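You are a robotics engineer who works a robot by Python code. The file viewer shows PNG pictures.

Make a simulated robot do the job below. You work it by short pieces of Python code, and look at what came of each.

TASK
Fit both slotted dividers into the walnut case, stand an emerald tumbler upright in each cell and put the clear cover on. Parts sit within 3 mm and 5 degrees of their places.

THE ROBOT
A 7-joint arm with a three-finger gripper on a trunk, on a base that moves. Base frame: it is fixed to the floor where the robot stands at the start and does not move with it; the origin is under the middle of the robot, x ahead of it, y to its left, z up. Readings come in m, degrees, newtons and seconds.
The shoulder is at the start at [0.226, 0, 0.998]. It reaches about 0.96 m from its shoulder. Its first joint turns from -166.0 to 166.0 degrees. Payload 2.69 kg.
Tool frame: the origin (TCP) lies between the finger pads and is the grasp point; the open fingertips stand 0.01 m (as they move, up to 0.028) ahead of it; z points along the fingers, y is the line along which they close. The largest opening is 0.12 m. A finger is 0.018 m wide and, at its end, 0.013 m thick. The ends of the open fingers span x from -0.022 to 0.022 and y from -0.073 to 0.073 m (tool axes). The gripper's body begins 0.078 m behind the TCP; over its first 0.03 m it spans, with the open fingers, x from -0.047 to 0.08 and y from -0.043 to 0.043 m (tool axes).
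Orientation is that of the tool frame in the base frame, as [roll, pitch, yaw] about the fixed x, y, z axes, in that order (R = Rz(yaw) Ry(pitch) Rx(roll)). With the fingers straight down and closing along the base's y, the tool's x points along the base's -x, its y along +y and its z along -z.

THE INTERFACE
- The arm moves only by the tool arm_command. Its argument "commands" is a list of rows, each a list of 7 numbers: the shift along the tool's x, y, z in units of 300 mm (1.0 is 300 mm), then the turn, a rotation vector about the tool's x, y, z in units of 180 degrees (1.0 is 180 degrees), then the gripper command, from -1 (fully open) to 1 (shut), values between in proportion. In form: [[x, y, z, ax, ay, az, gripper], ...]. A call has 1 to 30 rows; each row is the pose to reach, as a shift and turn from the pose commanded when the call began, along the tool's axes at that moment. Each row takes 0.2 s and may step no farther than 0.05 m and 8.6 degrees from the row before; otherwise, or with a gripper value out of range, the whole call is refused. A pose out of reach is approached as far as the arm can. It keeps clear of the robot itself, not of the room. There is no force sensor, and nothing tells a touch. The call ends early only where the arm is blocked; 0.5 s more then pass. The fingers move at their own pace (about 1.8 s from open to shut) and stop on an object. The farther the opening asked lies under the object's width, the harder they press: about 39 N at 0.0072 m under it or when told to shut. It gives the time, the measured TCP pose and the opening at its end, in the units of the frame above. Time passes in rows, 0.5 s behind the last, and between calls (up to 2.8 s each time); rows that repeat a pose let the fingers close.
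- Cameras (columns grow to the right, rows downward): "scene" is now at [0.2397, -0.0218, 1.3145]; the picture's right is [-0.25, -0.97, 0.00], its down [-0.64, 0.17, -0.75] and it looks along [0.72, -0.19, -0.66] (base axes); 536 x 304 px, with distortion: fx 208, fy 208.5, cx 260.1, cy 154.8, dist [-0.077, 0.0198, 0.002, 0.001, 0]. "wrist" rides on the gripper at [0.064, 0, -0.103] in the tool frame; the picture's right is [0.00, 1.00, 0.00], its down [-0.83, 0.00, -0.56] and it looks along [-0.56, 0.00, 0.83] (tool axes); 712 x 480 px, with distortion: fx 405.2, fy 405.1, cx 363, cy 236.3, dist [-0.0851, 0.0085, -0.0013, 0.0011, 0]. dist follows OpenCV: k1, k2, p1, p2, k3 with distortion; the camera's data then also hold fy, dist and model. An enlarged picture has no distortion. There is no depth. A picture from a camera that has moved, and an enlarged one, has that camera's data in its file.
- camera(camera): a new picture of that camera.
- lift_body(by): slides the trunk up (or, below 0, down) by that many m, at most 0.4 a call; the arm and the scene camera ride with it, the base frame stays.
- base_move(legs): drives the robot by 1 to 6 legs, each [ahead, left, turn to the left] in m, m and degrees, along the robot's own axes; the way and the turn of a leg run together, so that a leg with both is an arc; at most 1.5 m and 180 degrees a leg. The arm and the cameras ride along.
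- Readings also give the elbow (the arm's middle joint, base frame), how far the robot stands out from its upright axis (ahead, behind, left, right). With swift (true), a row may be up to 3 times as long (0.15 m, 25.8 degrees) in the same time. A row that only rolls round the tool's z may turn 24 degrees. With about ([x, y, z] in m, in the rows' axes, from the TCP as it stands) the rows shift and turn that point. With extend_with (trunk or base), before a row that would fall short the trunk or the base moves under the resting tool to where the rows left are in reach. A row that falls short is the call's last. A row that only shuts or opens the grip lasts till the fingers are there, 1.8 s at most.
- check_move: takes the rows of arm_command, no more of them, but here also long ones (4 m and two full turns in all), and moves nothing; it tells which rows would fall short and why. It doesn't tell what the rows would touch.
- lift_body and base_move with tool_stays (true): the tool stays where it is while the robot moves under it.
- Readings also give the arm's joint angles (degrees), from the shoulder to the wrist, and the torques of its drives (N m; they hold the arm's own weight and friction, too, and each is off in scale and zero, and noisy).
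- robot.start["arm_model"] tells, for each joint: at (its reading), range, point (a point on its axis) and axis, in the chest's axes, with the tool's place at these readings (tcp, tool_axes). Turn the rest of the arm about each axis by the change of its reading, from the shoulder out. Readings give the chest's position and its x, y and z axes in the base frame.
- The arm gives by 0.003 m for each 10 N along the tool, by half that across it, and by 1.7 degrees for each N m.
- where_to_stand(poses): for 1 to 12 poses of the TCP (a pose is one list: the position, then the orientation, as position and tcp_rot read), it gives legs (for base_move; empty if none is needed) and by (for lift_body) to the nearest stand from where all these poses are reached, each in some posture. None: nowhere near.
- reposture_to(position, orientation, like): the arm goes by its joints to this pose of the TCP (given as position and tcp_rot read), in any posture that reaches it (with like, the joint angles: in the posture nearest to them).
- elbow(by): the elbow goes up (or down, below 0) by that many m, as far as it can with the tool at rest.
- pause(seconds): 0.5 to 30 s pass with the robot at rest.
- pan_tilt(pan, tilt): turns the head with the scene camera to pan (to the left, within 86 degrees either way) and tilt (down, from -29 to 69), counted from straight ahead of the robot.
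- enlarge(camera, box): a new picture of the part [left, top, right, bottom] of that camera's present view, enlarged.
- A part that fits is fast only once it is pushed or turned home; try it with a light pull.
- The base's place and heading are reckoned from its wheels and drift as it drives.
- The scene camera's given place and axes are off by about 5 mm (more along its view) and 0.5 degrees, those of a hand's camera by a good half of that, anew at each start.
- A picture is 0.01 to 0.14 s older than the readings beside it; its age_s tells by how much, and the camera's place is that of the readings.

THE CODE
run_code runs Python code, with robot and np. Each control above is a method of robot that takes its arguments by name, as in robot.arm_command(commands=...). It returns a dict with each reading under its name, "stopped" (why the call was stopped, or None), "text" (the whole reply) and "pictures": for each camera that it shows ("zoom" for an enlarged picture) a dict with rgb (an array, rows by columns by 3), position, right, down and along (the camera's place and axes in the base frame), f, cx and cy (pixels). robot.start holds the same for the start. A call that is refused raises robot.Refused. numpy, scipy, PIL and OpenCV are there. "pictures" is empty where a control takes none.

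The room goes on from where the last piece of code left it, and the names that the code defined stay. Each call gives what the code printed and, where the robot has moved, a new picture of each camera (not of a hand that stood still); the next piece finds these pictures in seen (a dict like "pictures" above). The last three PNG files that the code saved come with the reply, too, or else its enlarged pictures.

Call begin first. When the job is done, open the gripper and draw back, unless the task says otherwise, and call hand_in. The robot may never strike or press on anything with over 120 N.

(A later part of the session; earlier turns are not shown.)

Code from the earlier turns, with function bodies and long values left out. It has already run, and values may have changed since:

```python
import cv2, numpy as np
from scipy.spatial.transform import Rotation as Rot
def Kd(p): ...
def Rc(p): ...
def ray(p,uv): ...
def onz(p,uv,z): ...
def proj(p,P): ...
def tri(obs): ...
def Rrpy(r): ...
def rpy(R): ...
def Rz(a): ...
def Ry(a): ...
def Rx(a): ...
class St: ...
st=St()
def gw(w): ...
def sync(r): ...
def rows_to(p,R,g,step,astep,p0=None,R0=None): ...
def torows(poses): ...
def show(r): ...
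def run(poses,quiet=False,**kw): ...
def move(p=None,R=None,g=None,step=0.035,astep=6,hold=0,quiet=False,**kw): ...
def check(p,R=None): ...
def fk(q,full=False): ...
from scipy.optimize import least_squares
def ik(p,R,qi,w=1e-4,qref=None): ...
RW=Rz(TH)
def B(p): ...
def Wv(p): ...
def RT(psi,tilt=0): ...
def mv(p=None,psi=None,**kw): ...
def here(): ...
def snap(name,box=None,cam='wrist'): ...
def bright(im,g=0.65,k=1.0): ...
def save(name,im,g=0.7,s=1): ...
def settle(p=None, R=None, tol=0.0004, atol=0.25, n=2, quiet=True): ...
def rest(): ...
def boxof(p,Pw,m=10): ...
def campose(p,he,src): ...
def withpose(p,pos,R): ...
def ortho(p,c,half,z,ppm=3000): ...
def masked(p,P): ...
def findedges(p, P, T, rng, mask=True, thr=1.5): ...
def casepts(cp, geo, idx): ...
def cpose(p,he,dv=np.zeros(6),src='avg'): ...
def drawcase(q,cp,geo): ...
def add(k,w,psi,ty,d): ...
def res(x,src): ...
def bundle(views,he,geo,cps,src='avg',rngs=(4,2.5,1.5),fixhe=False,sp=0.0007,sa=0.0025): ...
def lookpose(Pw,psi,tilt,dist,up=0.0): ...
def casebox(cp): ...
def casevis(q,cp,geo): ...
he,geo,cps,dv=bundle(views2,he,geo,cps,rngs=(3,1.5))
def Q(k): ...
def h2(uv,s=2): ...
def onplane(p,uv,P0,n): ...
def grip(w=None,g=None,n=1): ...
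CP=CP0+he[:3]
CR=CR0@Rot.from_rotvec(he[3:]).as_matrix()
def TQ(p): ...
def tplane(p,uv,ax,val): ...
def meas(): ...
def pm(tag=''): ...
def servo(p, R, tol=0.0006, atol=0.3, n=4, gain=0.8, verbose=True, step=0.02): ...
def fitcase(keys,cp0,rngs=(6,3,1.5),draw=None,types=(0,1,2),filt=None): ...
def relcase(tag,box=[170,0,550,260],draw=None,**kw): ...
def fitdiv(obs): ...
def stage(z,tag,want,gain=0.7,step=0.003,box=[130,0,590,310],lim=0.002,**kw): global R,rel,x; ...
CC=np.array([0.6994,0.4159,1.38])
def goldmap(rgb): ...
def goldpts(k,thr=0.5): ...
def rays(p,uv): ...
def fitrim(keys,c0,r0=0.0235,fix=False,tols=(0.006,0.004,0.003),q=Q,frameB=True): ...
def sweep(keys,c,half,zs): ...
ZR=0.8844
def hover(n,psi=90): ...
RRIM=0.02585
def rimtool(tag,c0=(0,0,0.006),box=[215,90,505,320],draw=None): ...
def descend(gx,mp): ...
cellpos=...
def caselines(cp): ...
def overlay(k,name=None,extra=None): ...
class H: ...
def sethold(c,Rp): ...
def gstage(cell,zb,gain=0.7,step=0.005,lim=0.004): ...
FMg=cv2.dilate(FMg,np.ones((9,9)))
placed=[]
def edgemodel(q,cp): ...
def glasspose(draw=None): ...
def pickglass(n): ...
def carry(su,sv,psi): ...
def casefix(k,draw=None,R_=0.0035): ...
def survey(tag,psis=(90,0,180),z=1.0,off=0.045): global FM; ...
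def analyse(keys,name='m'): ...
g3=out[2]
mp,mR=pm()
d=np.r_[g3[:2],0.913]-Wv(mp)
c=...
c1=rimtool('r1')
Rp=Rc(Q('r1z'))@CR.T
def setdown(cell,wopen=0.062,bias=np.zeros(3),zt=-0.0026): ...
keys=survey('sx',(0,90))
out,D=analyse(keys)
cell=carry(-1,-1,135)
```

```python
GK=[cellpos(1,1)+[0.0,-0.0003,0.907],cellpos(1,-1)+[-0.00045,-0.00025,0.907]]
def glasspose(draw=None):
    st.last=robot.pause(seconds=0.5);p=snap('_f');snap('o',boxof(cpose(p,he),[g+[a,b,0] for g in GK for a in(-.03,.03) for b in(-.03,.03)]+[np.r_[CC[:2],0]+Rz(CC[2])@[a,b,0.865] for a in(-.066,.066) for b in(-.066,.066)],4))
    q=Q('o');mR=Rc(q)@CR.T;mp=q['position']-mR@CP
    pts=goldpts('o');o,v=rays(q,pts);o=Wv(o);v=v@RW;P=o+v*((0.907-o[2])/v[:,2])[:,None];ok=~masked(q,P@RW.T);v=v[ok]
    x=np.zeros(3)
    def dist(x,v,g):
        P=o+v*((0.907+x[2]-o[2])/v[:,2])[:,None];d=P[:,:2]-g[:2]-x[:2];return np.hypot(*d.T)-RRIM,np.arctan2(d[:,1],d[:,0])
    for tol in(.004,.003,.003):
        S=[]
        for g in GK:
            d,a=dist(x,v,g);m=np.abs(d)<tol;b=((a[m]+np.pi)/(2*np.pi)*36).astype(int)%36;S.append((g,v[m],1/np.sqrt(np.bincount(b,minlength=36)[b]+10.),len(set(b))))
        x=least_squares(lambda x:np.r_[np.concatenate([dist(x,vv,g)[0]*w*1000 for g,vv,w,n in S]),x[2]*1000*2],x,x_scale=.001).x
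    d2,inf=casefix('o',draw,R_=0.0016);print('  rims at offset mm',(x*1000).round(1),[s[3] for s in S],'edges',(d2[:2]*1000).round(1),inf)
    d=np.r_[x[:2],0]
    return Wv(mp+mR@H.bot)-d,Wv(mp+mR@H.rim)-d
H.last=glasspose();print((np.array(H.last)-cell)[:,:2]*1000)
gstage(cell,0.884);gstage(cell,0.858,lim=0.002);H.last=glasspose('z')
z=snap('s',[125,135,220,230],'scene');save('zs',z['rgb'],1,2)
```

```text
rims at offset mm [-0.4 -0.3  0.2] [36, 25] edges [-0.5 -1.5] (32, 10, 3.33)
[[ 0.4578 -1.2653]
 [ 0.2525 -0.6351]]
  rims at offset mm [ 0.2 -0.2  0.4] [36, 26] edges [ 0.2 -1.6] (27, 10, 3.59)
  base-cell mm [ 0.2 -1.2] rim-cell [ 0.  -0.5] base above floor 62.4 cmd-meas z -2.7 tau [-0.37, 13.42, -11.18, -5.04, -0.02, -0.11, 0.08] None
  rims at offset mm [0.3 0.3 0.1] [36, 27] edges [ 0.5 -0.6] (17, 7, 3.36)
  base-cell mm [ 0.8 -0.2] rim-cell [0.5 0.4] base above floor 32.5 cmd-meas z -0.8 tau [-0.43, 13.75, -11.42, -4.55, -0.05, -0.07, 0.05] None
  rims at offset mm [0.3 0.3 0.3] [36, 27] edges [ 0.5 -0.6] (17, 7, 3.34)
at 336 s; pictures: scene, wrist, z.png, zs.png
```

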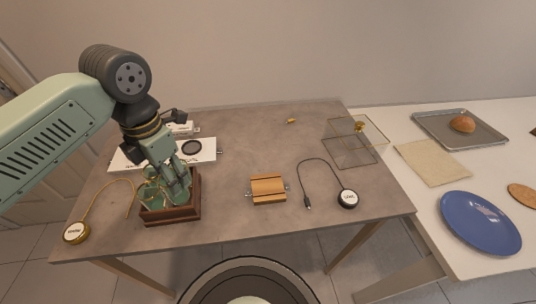

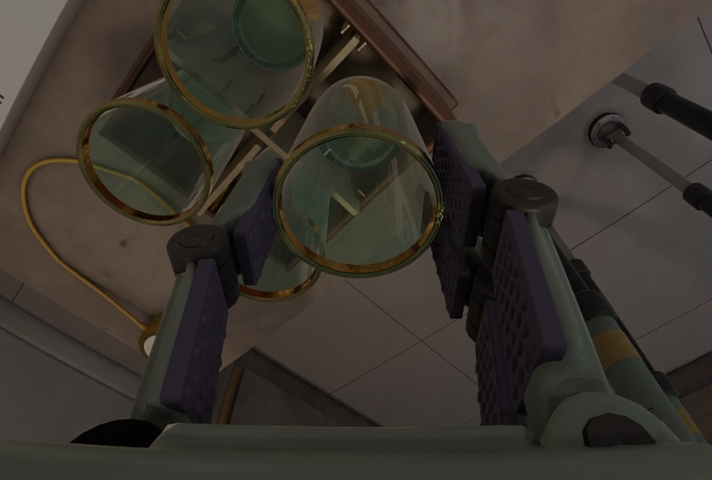

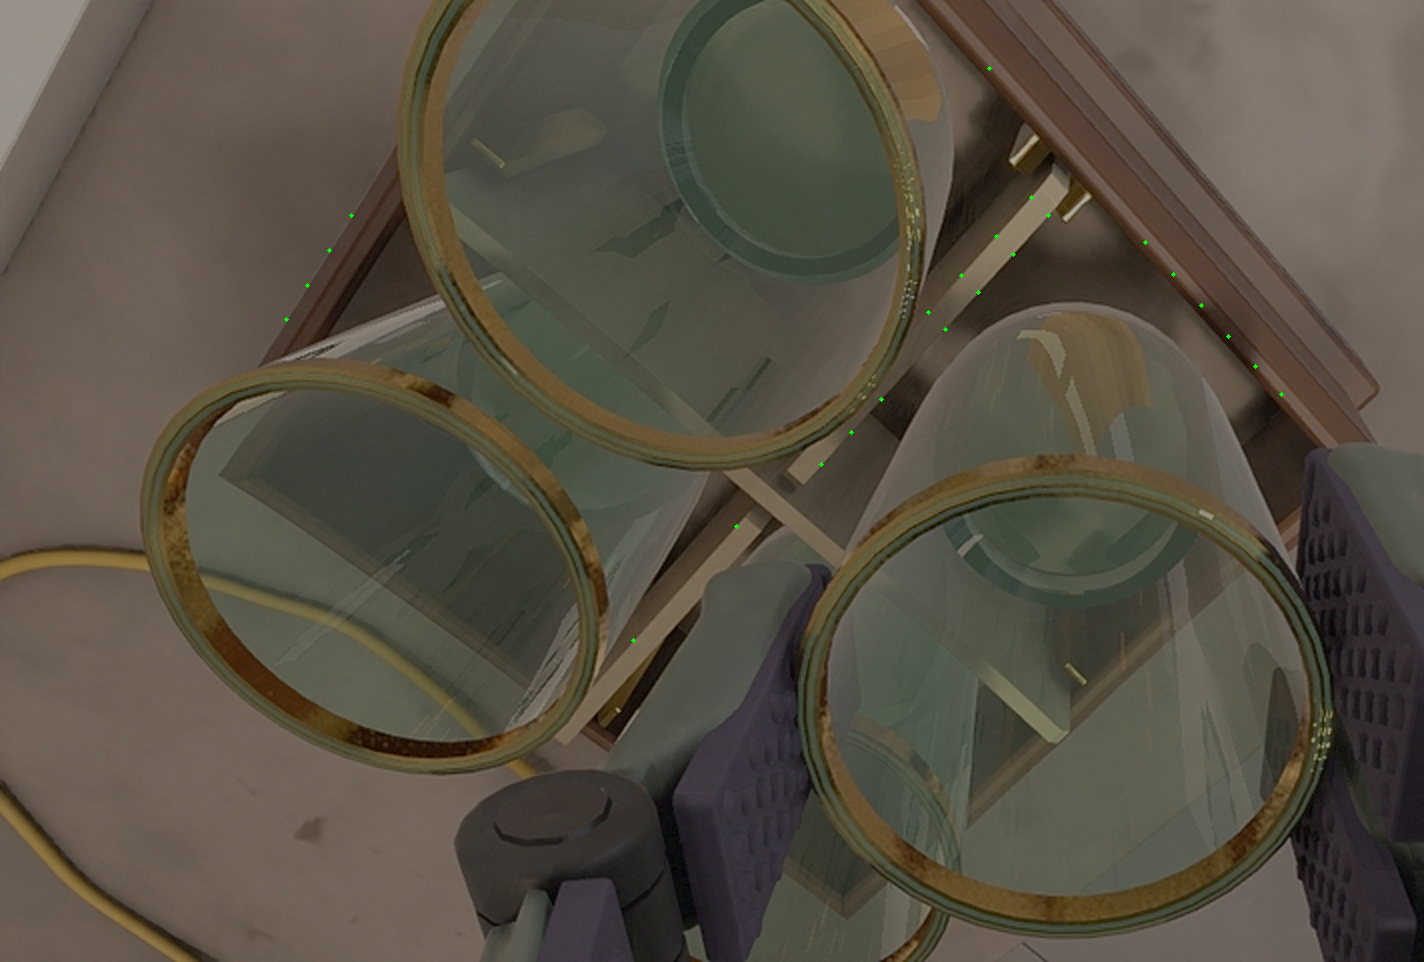

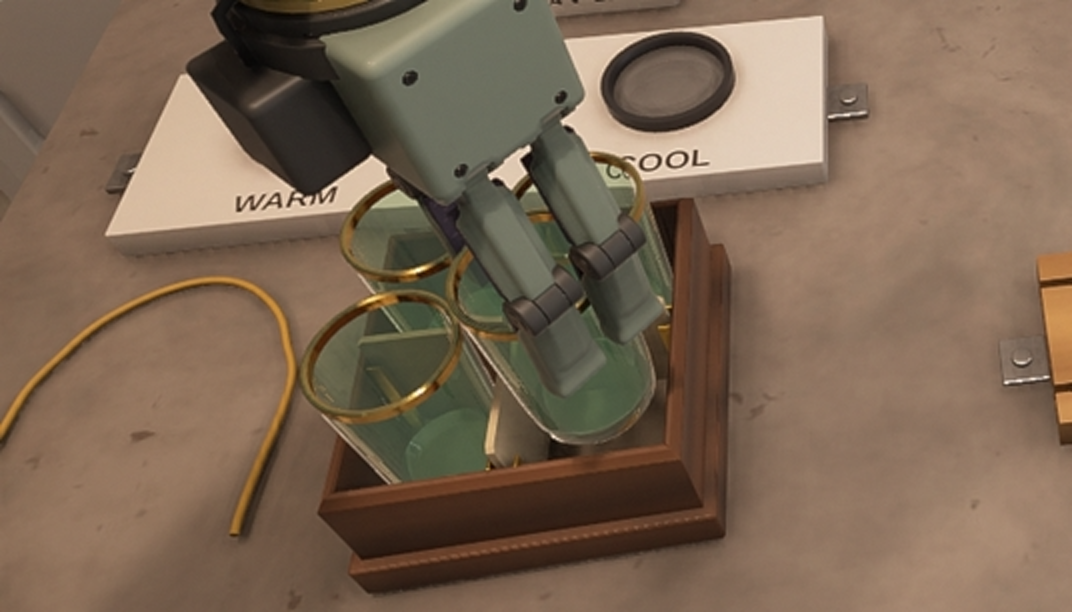

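```python
gstage(cell,0.830,lim=0.001,step=0.004)
b,t=H.last
if np.abs((b-cell)[:2]).max()<0.002 and abs(b[2]-0.830)<0.003:
    setdown(cell,wopen=0.061)
    move(st.p+[0,0,0.035],step=0.005,quiet=True);move(np.r_[st.p[:2],1.0],step=0.02)
    placed.append(cell)
    keys=survey('sy',(180,90,0));out,D=analyse(keys)
z=snap('s',[125,135,220,230],'scene');save('zs',z['rgb'],1,2)
```

```text
rims at offset mm [-0.1 -0.5  0.4] [34, 27] edges [ 0.2 -1.5] (11, 3, 4.14)
  base-cell mm [0.  0.7] rim-cell [-0.1  1.4] base above floor 6.2 cmd-meas z 0.3 tau [-0.43, 14.03, -11.31, -4.22, -0.06, -0.07, 0.08] None
  rims at offset mm [-0.2  0.8  0.4] [35, 29] edges [ 0.  -0.4] (11, 3, 3.44)
  base-cell mm [-0.2 -1.9] rim-cell [-0.4 -1.3] base above floor -1.3 cmd-meas z -0.9 tau [-0.33, 13.66, -11.36, -4.18, -0.03, -0.07, 0.07] None
  rim in tool mm [ 0.13 -0.3   8.39] cover 36
grip -0.016666666666666607 -> 0.0603 None
  rim in tool mm [ 0.87 -0.09  8.38] cover 36
  moved on release mm [ 0.7  0.2 -0. ]
  rims at offset mm [-0.3  0.7  0.5] [33, 29] edges [ 0.  -0.4] (11, 3, 3.13)
  rim-cell [  0.1  -1.8 906.5]
t 345.2 pos [0.7682, 0.0711, 1.0001] rot [179.9, 0.0, -67.9] w 0.0603 stop None | err mm [-0.3 -1.5  0.1] ang [-0.04  0.09  0.22]
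   q [-93.4, 107.9, 58.6, 122.7, 57.0, 104.5, 4.3] tau [-0.58, 12.28, -10.3, -4.67, 0.06, -0.16, 0.05] elbow [0.5849, 0.3686, 1.1275]
grip -1 -> 0.1196 None
sy180 case offset [0.1 0.3 0. ] (14, 52, 2.79)
sy90 case offset [-0.5  0.3  0. ] (52, 14, 2.8)
sy0 case offset [-0.5 -0.5  0. ] (14, 52, 2.56)
cell [1. 1.] off mm [ 0.06 -0.21] z,r [0.9069 0.026 ] [36, 36, 36] [[0.4, -0.5], [-0.1, 0.3], [-0.2, -0.4]]
cell [ 1. -1.] off mm [-0.49 -0.19] z,r [0.9066 0.0258] [36, 36, 36] [[-0.7, 0.0], [-0.3, -0.4], [-0.5, -0.1]]
cell [-1.  1.] off mm [-0.26  0.66] z,r [0.9071 0.0259] [36, 36, 36] [[-0.1, 0.6], [-0.2, 0.9], [-0.5, 0.4]]
cell [-1. -1.] off mm [ 0.05 -2.51] z,r [0.9067 0.0259] [36, 36, 36] [[-0.2, -2.1], [0.2, -2.9], [0.1, -2.5]]
at 355 s; pictures: scene, wrist, z.png, m.png, zs.png
```

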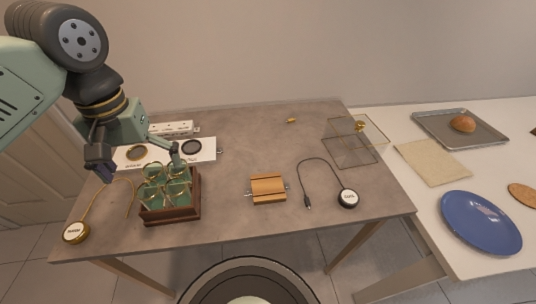

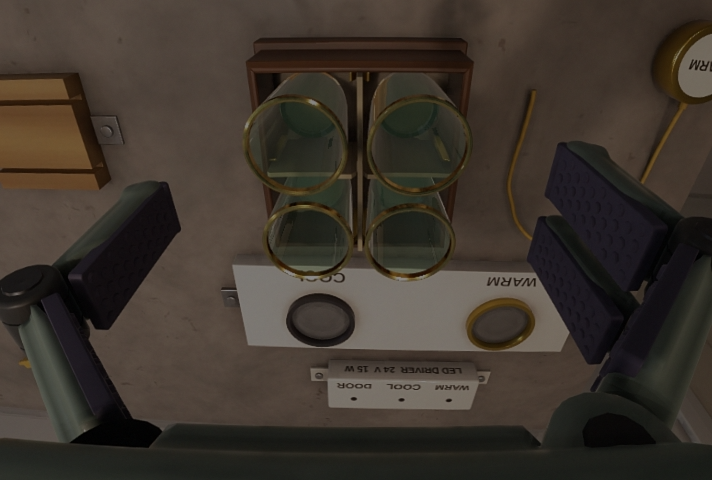

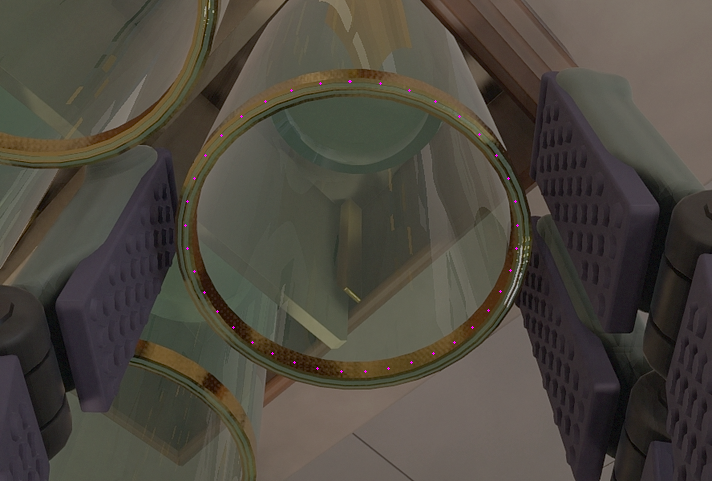

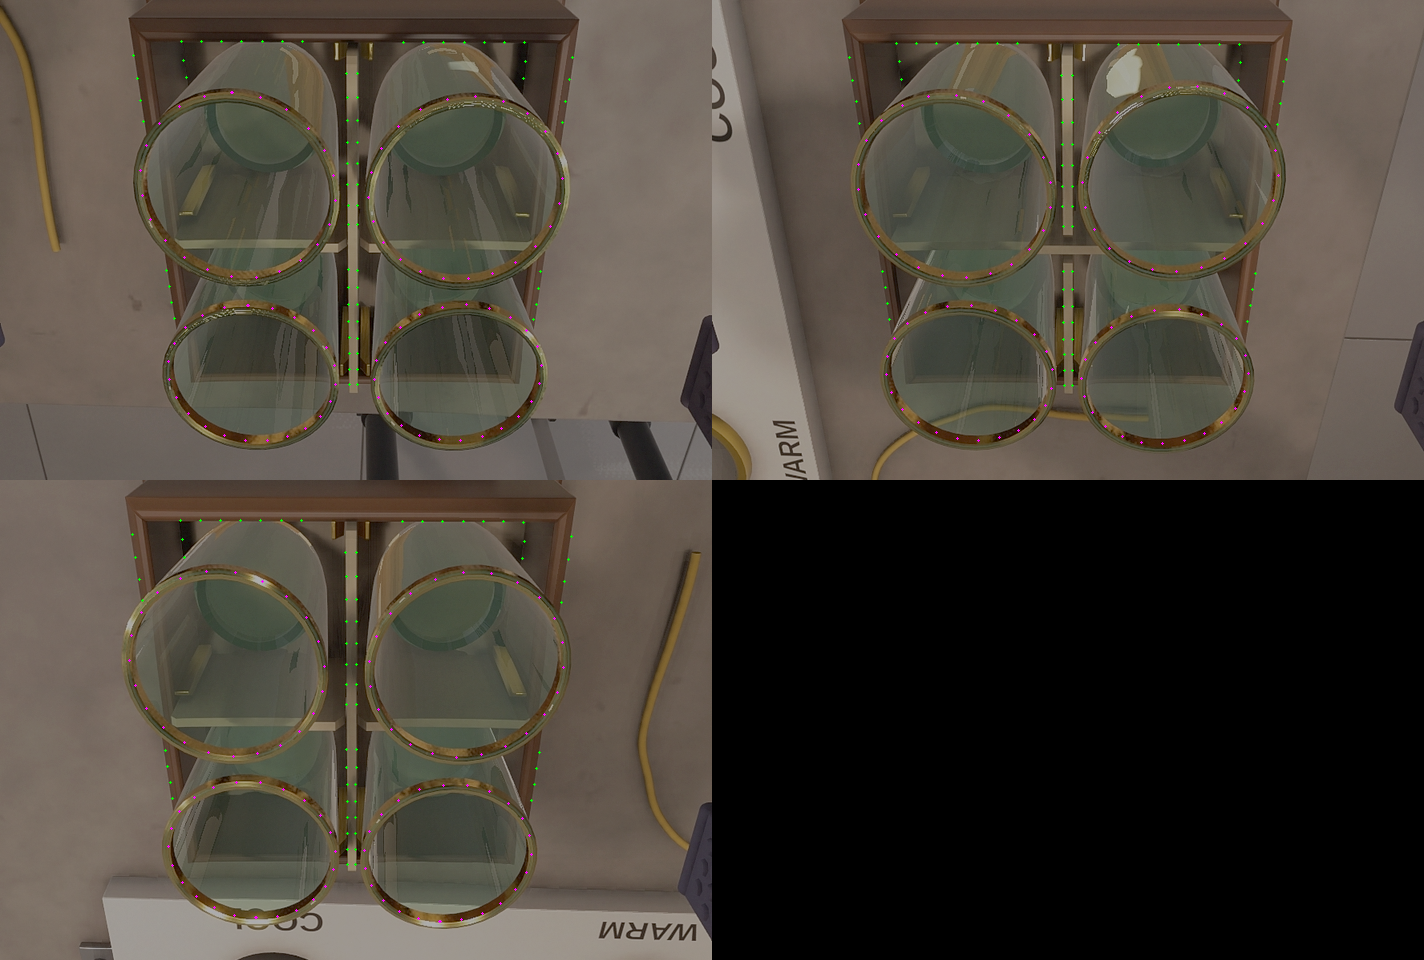

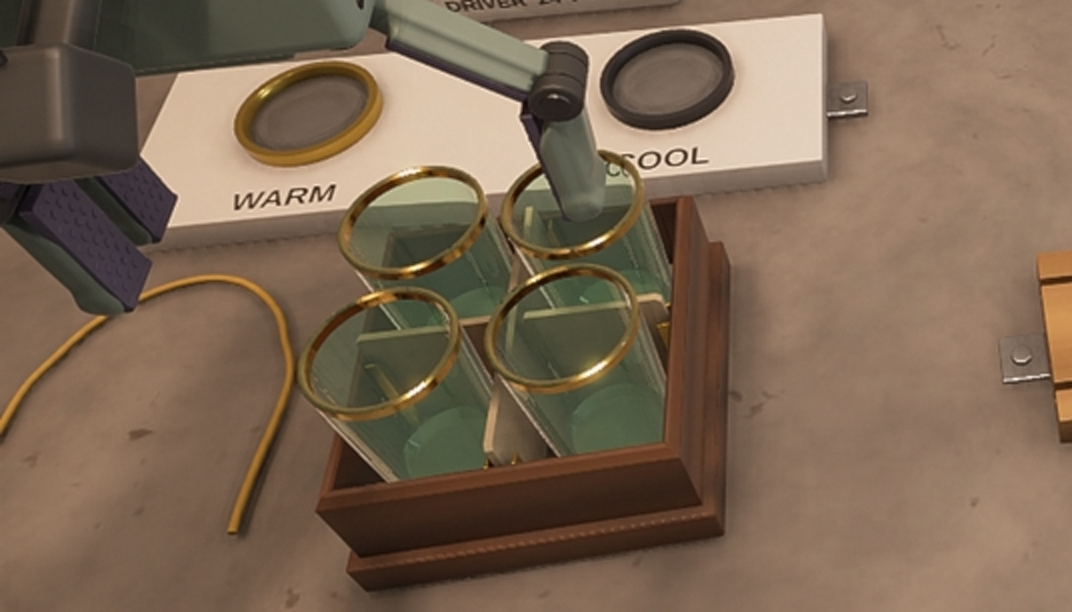

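```python
FM=FMg;placed.pop();cell=cellpos(-1,-1);g4=out[3]
mv([g4[0],g4[1],0.99],135+CC[2],g=gw(0.064),astep=8,quiet=True);mv([g4[0],g4[1],0.945],step=0.012,quiet=True);st.last=robot.pause(seconds=0.5)
for i in range(3):
    c=rimtool('r',c0=(0,0,0.038),box=[240,60,480,260])
    if np.abs(c[:2]).max()<0.001: break
    move(st.p+st.R@np.r_[c[:2]*0.6,0],quiet=True);st.last=robot.pause(seconds=0.5)
assert np.abs(c[:2]).max()<0.0016
move(st.p+[0,0,-(c[2]-0.008)],step=0.005,quiet=True);st.last=robot.pause(seconds=0.5)
c=rimtool('r',draw='z')
```

```text
rim in tool mm [-1.93 -0.66 39.32] cover 36
  rim in tool mm [ 0.65 -0.91 38.97] cover 36
  rim in tool mm [ 1.83 -1.04  7.99] cover 36
at 364 s; pictures: scene, wrist, z.png
```

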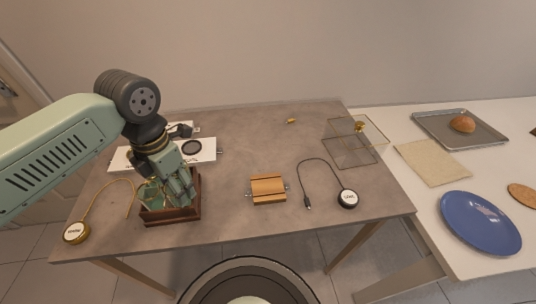

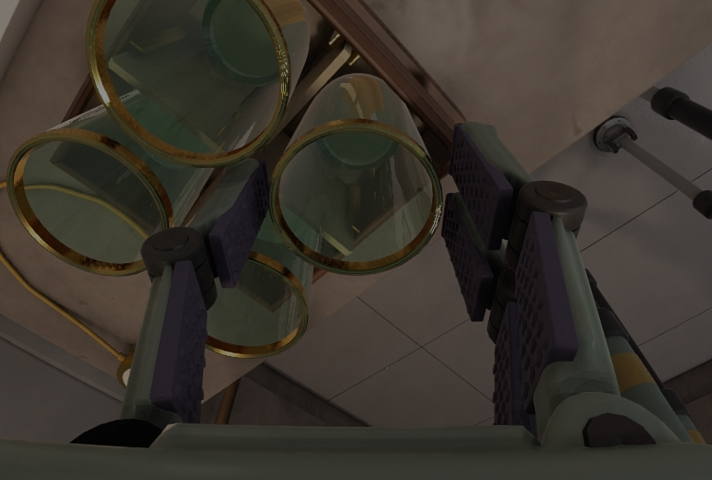

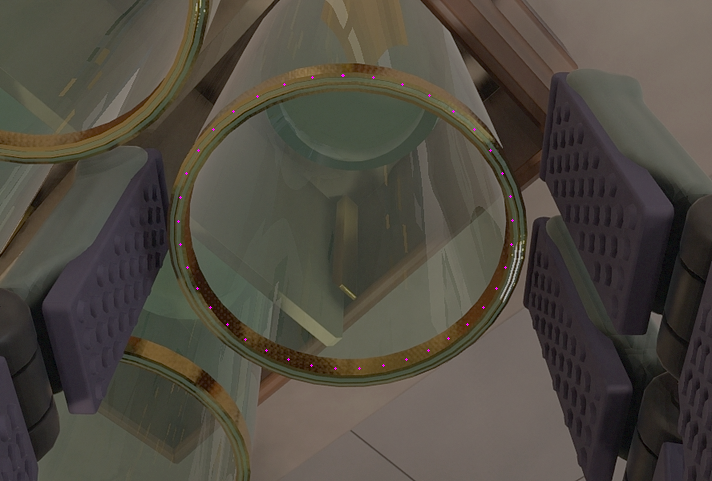

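```python
for i in range(3):
    if np.abs(c[:2]).max()<0.0007: break
    move(st.p+st.R@np.r_[c[:2]*0.5,0],quiet=True);st.last=robot.pause(seconds=0.5);c=rimtool('r')
grip(0.058);r=grip(0.0495,n=3);st.last=robot.pause(seconds=0.5);c1=rimtool('r1');Rp=Rc(Q('r1z'))@CR.T;sethold(c1,Rp)
H.last=glasspose();print('on floor:',((np.array(H.last)-cell-[0,0,geo[3]])*1000).round(1).tolist());zfl=H.last[0][2];zcmd=st.p[2]
move(st.p+[0,0,0.0035],step=0.002,quiet=True);H.last=glasspose()
for i in range(6):
    e=cell[:2]+[0,0.0003]-(H.last[0][:2]+H.last[1][:2])/2;print(i,'err',(e*1000).round(2),'z',round((H.last[0][2]-zfl)*1000,1))
    if np.abs(e).max()<0.0005: break
    move(st.p+B(np.r_[e*0.5,0]),quiet=True);H.last=glasspose()
```

```text
rim in tool mm [ 0.93 -0.46  8.24] cover 36
  rim in tool mm [ 1.08 -0.42  7.77] cover 35
  rim in tool mm [-0.35 -0.72  7.76] cover 36
grip 0.033333333333333215 -> 0.0572 None
grip 0.17499999999999993 -> 0.0524 None
  rim in tool mm [-0.57 -0.5   8.02] cover 36
  rims at offset mm [ 0.1 -0.5  0.6] [34, 29] edges [ 0.3 -0.4] (10, 2, 3.49)
on floor: [[-0.2, -1.9, -1.3], [-0.2, -1.9, 83.1]]
  rims at offset mm [-0.4 -0.1  0.3] [34, 30] edges [-0.1  0.2] (8, 2, 3.54)
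0 err [-0.89  1.73] z 3.1
  rims at offset mm [-0.6 -0.5  0.6] [34, 29] edges [-0.4 -0.3] (8, 2, 3.74)
1 err [-1.13  0.9 ] z 3.0
  rims at offset mm [-0.2 -0.3  0.2] [34, 29] edges [-0.1  0. ] (10, 2, 3.98)
2 err [-0.13  0.75] z 2.4
  rims at offset mm [-0.3 -0.4  0.3] [34, 29] edges [-0.1  0. ] (10, 2, 3.97)
3 err [-0.13  0.69] z 2.4
  rims at offset mm [0.1 0.1 0.4] [34, 29] edges [ 0.3 -0.7] (8, 3, 3.05)
4 err [-0.37 -0.38] z 2.9
at 374 s; pictures: scene, wrist, 736_zoom.png, 740_zoom.png, 744_zoom.png
```

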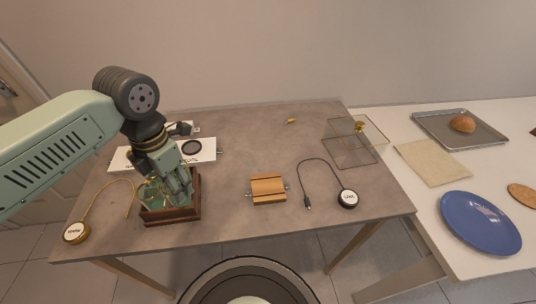

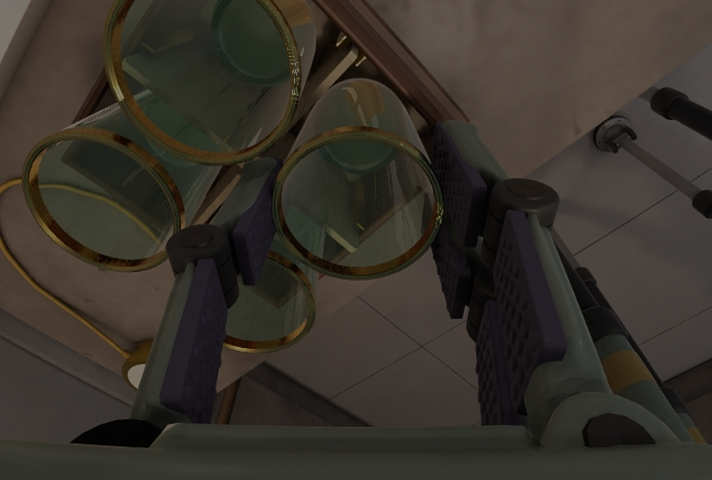

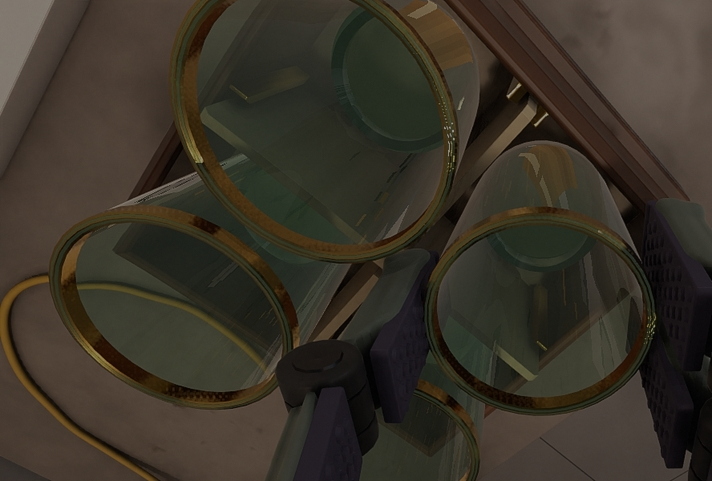

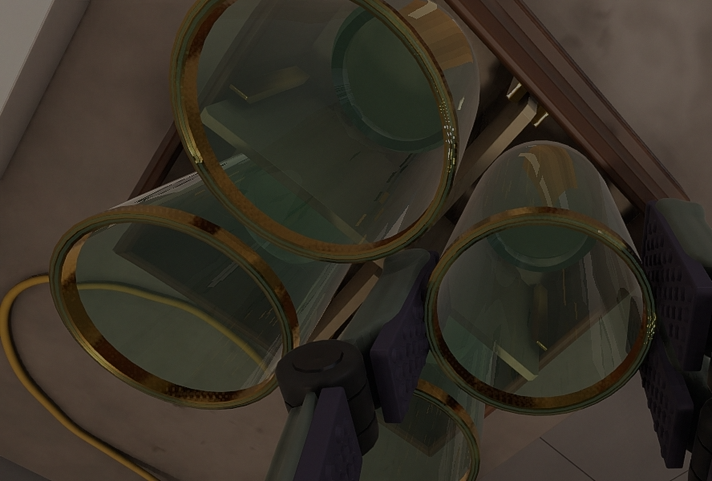

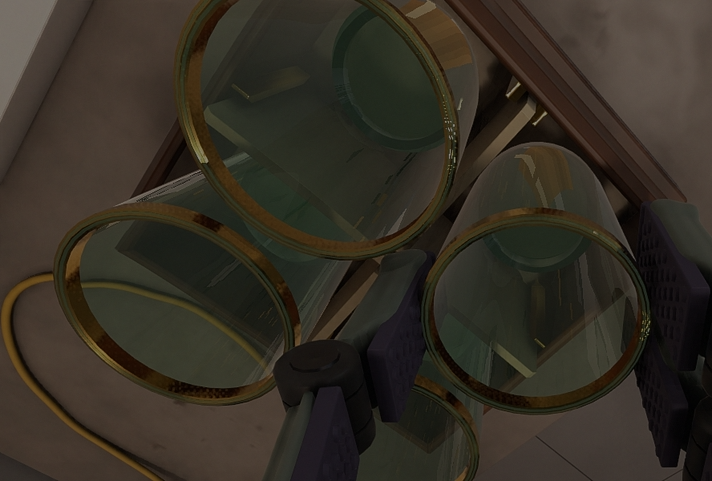

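```python
move(np.r_[st.p[:2],zcmd-0.0006],step=0.001,quiet=True);H.last=glasspose();e=(H.last[0]-cell)[:2];print('down',(e*1000).round(2),round((H.last[0][2]-zfl)*1000,1))
if np.abs(e).max()<0.0015:
    a=rimtool('r');grip(0.061,n=2);st.last=robot.pause(seconds=0.5);b=rimtool('r');print('moved',((b-a)*1000).round(1))
    move(st.p+[0,0,0.035],step=0.005,quiet=True);move(np.r_[st.p[:2],1.0],step=0.02)
    placed.append(cell)
    keys=survey('sz',(180,0,90));out,D=analyse(keys)
```

```text
rims at offset mm [-0.5 -0.6  0.3] [34, 29] edges [-0.3 -0.3] (9, 2, 4.17)
down [-0.14  0.84] -0.6
  rim in tool mm [-0.61 -0.47  8.16] cover 36
grip -0.016666666666666607 -> 0.0609 None
  rim in tool mm [-0.59 -0.58  7.66] cover 36
moved [ 0.  -0.1 -0.5]
t 380.6 pos [0.7685, 0.0737, 1.0014] rot [179.9, 0.0, -67.9] w 0.0609 stop None | err mm [-0.9  1.5  1.4] ang [-0.04  0.09  0.22]
   q [-96.1, 112.2, 60.4, 122.4, 54.9, 100.6, 7.5] tau [-0.12, 12.6, -10.38, -5.37, 0.02, 0.05, 0.08] elbow [0.5727, 0.363, 1.1493]
grip -1 -> 0.1201 None
sz180 case offset [-0.4 -0.2  0. ] (15, 52, 2.57)
sz0 case offset [-3.5  0.6  0. ] (17, 15, 2.21)
sz90 case offset [-3.5  0.5  0. ] (17, 15, 2.19)
cell [1. 1.] off mm [ 1.42 -0.29] z,r [0.9092 0.0255] [36, 36, 36] [[1.4, -0.8], [1.4, -0.1], [1.5, 0.0]]
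cell [ 1. -1.] off mm [0.55 0.67] z,r [0.9094 0.0255] [36, 36, 36] [[0.6, 0.6], [0.6, 0.7], [0.6, 0.8]]
cell [-1.  1.] off mm [1.87 0.39] z,r [0.9097 0.0255] [36, 36, 36] [[1.9, 0.3], [1.9, 0.4], [1.9, 0.5]]
cell [-1. -1.] off mm [2.15 0.98] z,r [0.9096 0.0255] [36, 36, 36] [[2.1, 0.7], [2.2, 1.1], [2.2, 1.1]]
at 389 s; pictures: scene, wrist, m.png
```

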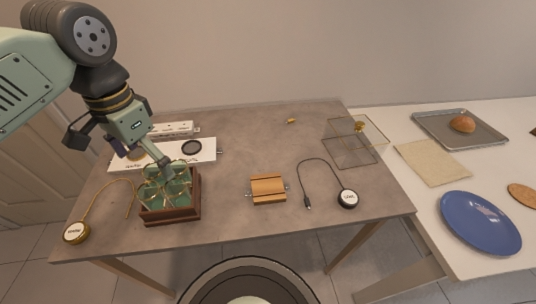

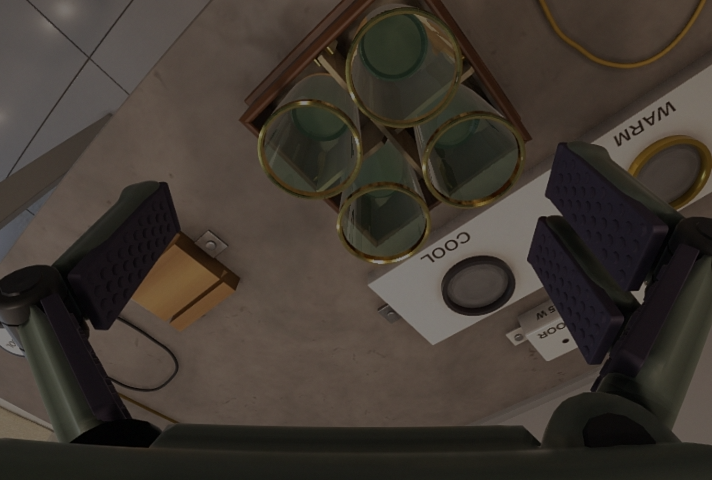

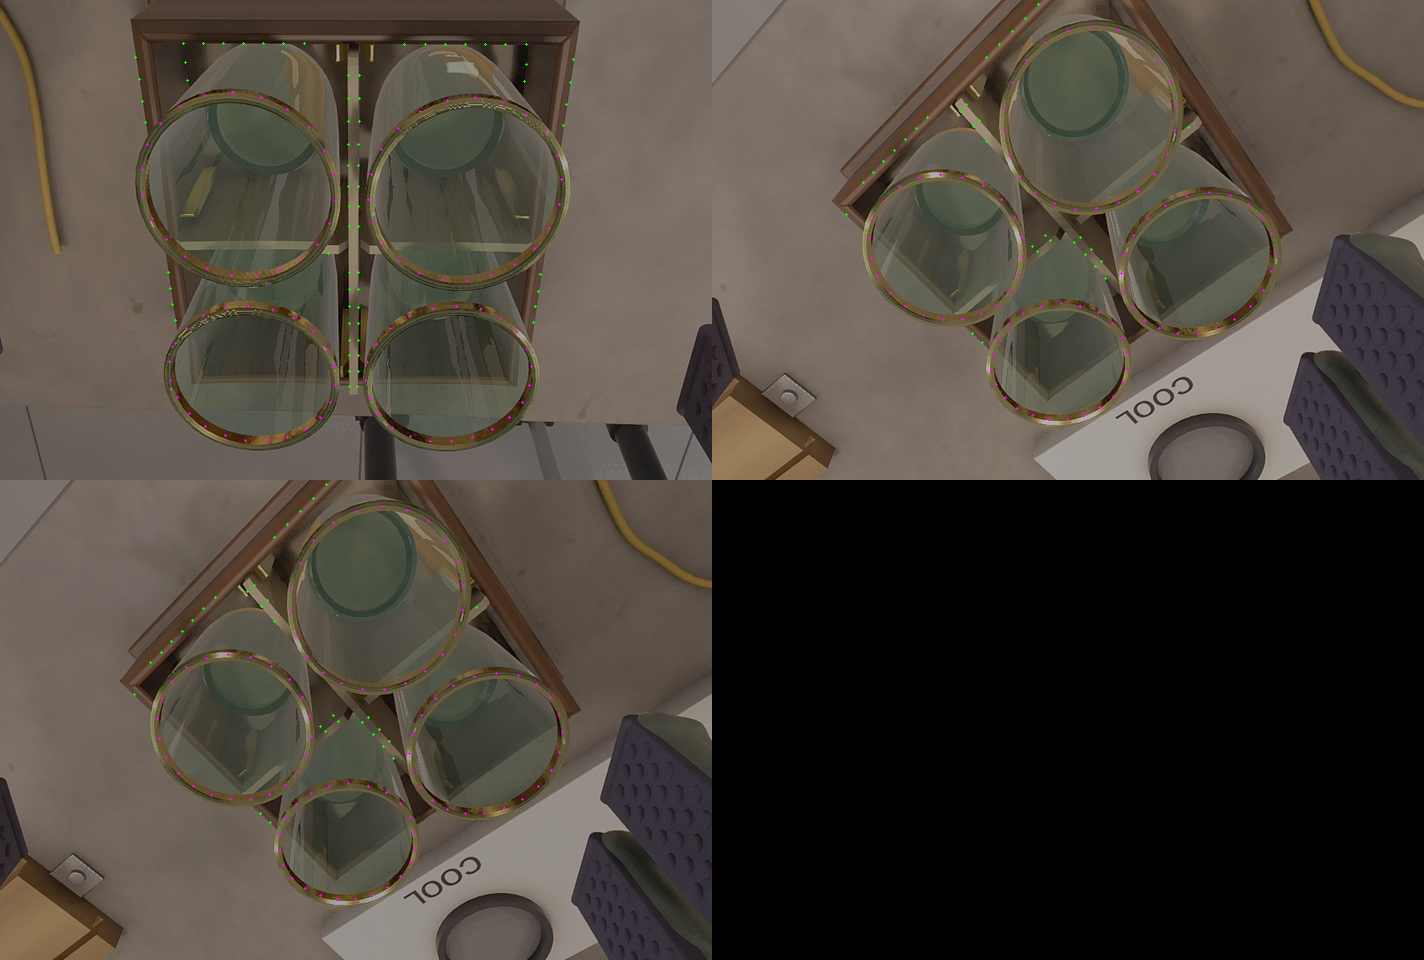

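```python
r=rest();here();print(r['text'])
r=robot.arm_command(commands=[[0,0,0,0,0,0,-1]]);print(r['text']);print([k for k in r])
```

```text
W pos [0.6721 0.4157 1.0011] rpy [  0.4   0.  -39.8] w 0.1201 cmd [0.6721 0.4157 1.0011]
t: 389.8
position: [0.784, 0.0995, 1.0011]
tcp_rot: [179.6, 0.0, 115.7]
grip_width: 0.1201
joint angles: [-98.6, 112.5, 62.2, 119.9, 56.6, 100.5, -170.6]
joint torques: [-0.37, 13.13, -10.68, -5.21, 0.05, 0.01, 0.11]
elbow: [0.557, 0.3699, 1.1514]
trunk travel left (down, up): [-0.576, 0.038]
robot x, y, heading: [0.231, 0.1594, -24.8]
stands out: [0.593, 0.306, 0.405, 0.306]
chest position: [0.3458, 0.1055, 0.9987]
chest axes: [[0.907, -0.4212, 0.0], [0.4212, 0.907, 0.0], [0.0, 0.0, 1.0]]
head pan, tilt: [-8.1, 48.1]
t: 390.1
position: [0.784, 0.0995, 1.0011]
tcp_rot: [179.6, 0.0, 115.7]
grip_width: 0.1201
joint angles: [-98.6, 112.5, 62.2, 119.9, 56.6, 100.5, -170.6]
joint torques: [-0.27, 13.04, -10.74, -5.25, 0.05, -0.02, 0.06]
elbow: [0.557, 0.3699, 1.1514]
joints allow a turn about the tool's z of: [350.0, 0.0]
trunk travel left (down, up): [-0.576, 0.038]
robot x, y, heading: [0.231, 0.1594, -24.8]
stands out: [0.593, 0.306, 0.405, 0.306]
chest position: [0.3458, 0.1055, 0.9987]
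chest axes: [[0.907, -0.4212, 0.0], [0.4212, 0.907, 0.0], [0.0, 0.0, 1.0]]
head pan, tilt: [-8.1, 48.1]
['stopped', 'text', 't', 'position', 'tcp_rot', 'grip_width', 'joint angles', 'joint torques', 'elbow', "joints allow a turn about the tool's z of", 'trunk travel left (down, up)', 'robot x, y, heading', 'stands out', 'chest position', 'chest axes', 'head pan, tilt', 'pictures']
at 390 s; pictures: scene, wrist
```

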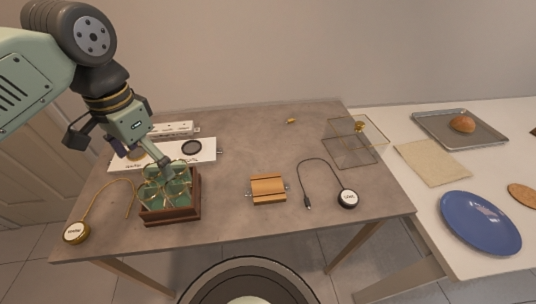

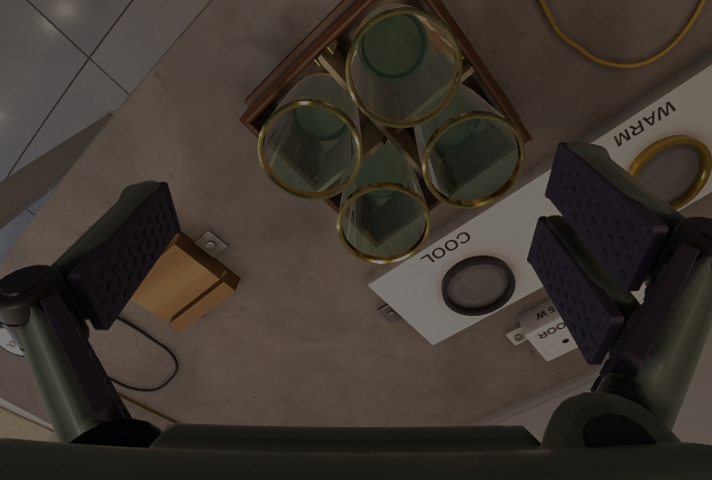

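```python
def run(poses,quiet=False,**kw):
    for i in range(0,len(poses),30):
        ch=poses[i:i+30]
        r=robot.arm_command(commands=torows(ch),**kw);st.last=r
        e=np.linalg.norm(np.array(r['position'])-ch[-1][0]);a=np.degrees(Rot.from_matrix(Rrpy(r['tcp_rot'])@ch[-1][1].T).magnitude())
        if r['stopped'] or e>0.009 or a>2.5:
            print('SHORT/STOPPED',r['text']);sync(r);st.g=ch[-1][2];raise RuntimeError('move fell short')
        st.p,st.R,st.g=ch[-1]
    if not quiet: show(r)
    return r
mv([CC[0],CC[1],1.0],230,astep=8)
keys=survey('sz',(180,90,0));out,D=analyse(keys)
```

```text
t 392.9 pos [0.8103, 0.086, 1.0007] rot [-180.0, 0.4, 25.6] w 0.1201 stop None | err mm [ 1.4 -2.4  0.7] ang [-0.17  0.36  0.1 ]
   q [-91.6, 108.6, 63.0, 115.5, 60.4, 104.6, -82.9] tau [-0.27, 14.1, -11.62, -4.56, -0.04, -0.07, 0.0] elbow [0.6009, 0.3626, 1.1264]
grip -1 -> 0.1201 None
sz180 case offset [0.1 0.6 0. ] (14, 52, 2.82)
sz90 case offset [0.2 0.7 0. ] (52, 14, 2.66)
sz0 case offset [-0.2 -0.3  0. ] (14, 52, 2.46)
cell [1. 1.] off mm [ 0.09 -0.26] z,r [0.9068 0.026 ] [36, 36, 36] [[0.4, -0.4], [-0.1, 0.1], [-0.1, -0.5]]
cell [ 1. -1.] off mm [-0.52 -0.19] z,r [0.9064 0.0258] [36, 36, 36] [[-0.6, 0.1], [-0.5, -0.5], [-0.4, -0.2]]
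cell [-1.  1.] off mm [-0.2  0.7] z,r [0.9069 0.0259] [36, 36, 36] [[-0.1, 0.6], [-0.2, 1.0], [-0.4, 0.5]]
cell [-1. -1.] off mm [-0.01 -0.15] z,r [0.9065 0.0259] [36, 36, 36] [[-0.2, 0.2], [0.1, -0.5], [0.1, -0.1]]
at 402 s; pictures: scene, wrist, m.png
```

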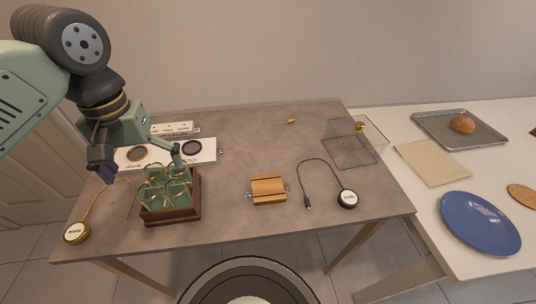

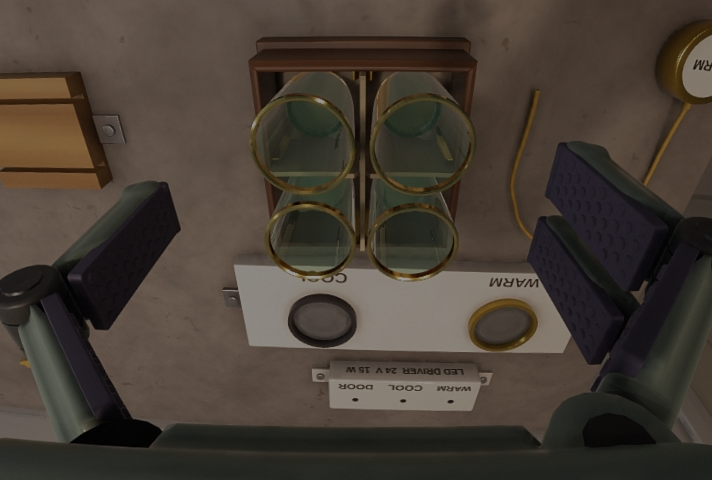

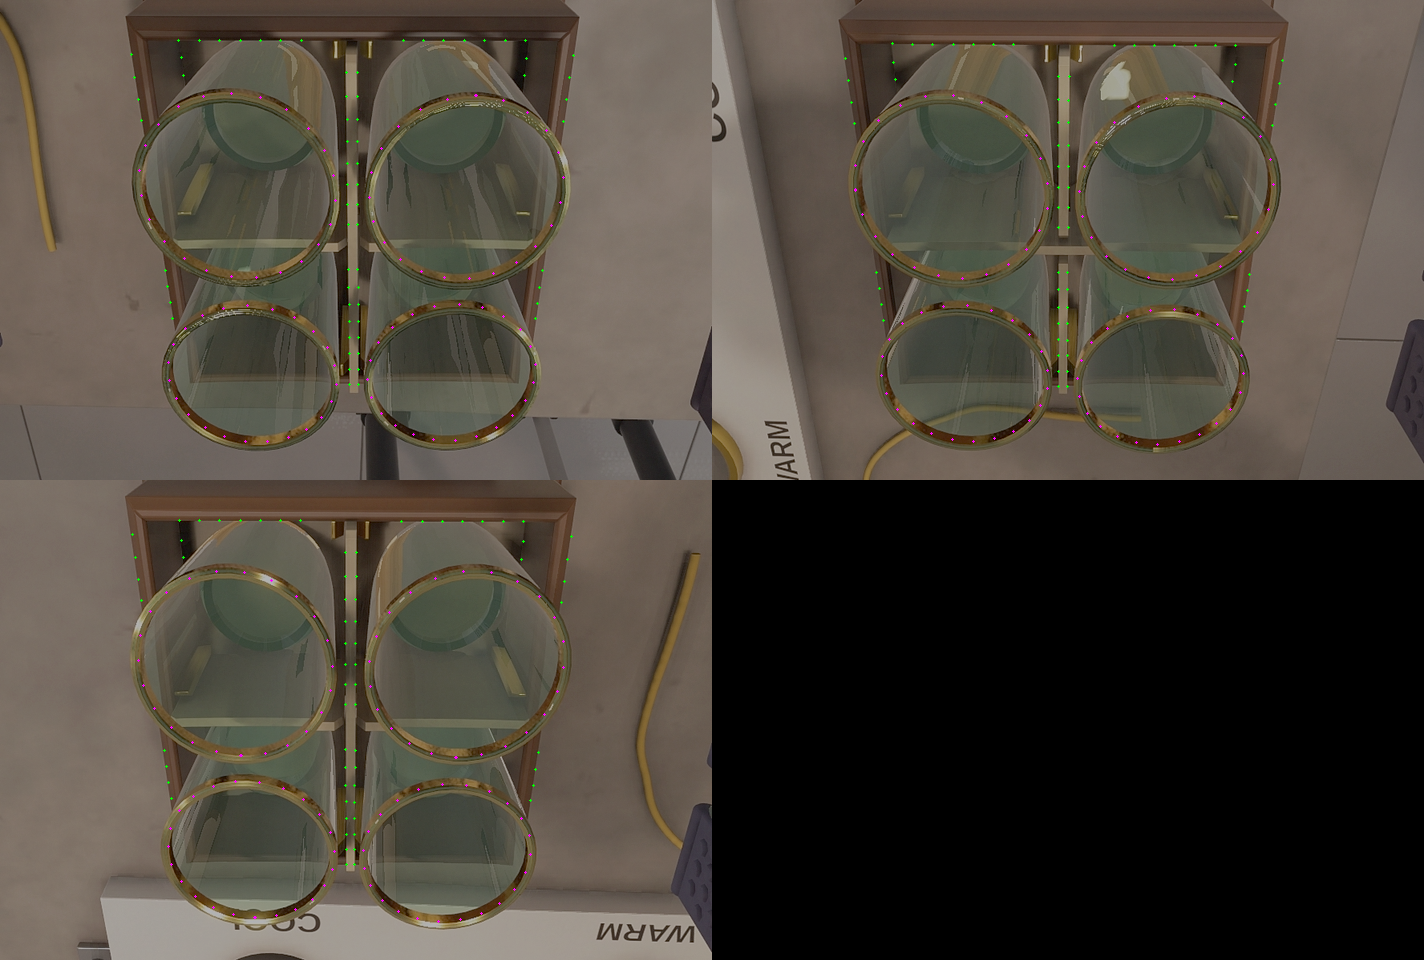

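```python
n=B(Rz(CC[2])@[1,0,0]);c0=B([CC[0],CC[1],0])
def incase(P): return (Rz(-CC[2])@(Wv(P)-[CC[0],CC[1],0]))
print('wall foot',[incase(onplane(Q('bz0'),h2(u),c0-n*0.0648,n)) for u in((280,99),(1105,79),(216,171),(1165,149))])
print('plinth foot',[incase(onz(Q('bz0'),h2(u),0.8)) for u in((276,42),(1106,20))])
print('plinth corner',incase(tri([(Q('bz0'),h2((248,71))),(Q('bz1'),h2((1142,44)))])[0]),'wall foot',incase(tri([(Q('bz0'),h2((280,99))),(Q('bz1'),h2((1111,76)))])[0]))
mv([0.68,0.30,1.05],0,quiet=True)
for i,(p,psi) in enumerate([((0.70,-0.14,1.05),0),((0.785,-0.20,1.05),90),((0.85,-0.14,1.05),180)]):
    check(B(p),RT(psi))
    r=mv(p,psi,astep=7)
    st.last=robot.pause(seconds=0.5)
    pp=snap(f'k{i}');save(f'k{i}',pp['rgb'],0.7,2)
    snap(f'kz{i}',boxof(cpose(pp,he),[np.array([0.785,-0.137,0])+[a,b,z] for a in(-.09,.09) for b in(-.09,.09) for z in(0.8,0.92)],0))
```

```text
wall foot [array([-0.0648, -0.066 ,  0.8216]), array([-0.0648,  0.0658,  0.8209]), array([-0.0648, -0.066 ,  0.8612]), array([-0.0648,  0.0656,  0.8607])]
plinth foot [array([-0.069 , -0.0708,  0.8   ]), array([-0.0694,  0.0699,  0.8   ])]
plinth corner [-0.0695 -0.0701  0.8226] wall foot [-0.0652 -0.0656  0.8231]
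every row is in reach
t 406.5 pos [0.5841, -0.4202, 1.0539] rot [179.7, -0.3, 155.8] w 0.1201 stop None | err mm [ 5.2 -2.5  3.9] ang [0.4  0.15 0.3 ]
   q [0.0, 118.9, 76.5, 83.1, 61.5, 105.2, 88.7] tau [-1.12, 17.99, -12.1, -3.6, 0.05, -0.06, 0.1] elbow [0.7052, -0.0981, 1.1837]
every row is in reach
t 410.0 pos [0.6351, -0.5081, 1.0519] rot [179.8, -0.2, -113.9] w 0.1201 stop None | err mm [ 3.7 -0.6  1.9] ang [-0.1   0.26  0.6 ]
   q [15.3, 120.5, 93.0, 54.9, 62.6, 104.7, 16.0] tau [-0.66, 22.4, -9.8, -3.72, 0.04, -0.18, 0.11] elbow [0.6509, -0.1661, 1.1797]
every row is in reach
t 413.6 pos [0.7184, -0.4797, 1.0506] rot [179.6, 0.2, -24.0] w 0.1201 stop None | err mm [3.  0.2 0.6] ang [-0.28  0.35  0.5 ]
   q [8.3, 121.0, 95.3, 52.5, 61.6, 104.2, -63.9] tau [-0.1, 22.8, -9.39, -4.57, 0.06, 0.01, 0.15] elbow [0.6746, -0.137, 1.1797]
at 414 s; pictures: scene, wrist, k0.png, k1.png, k2.png
```

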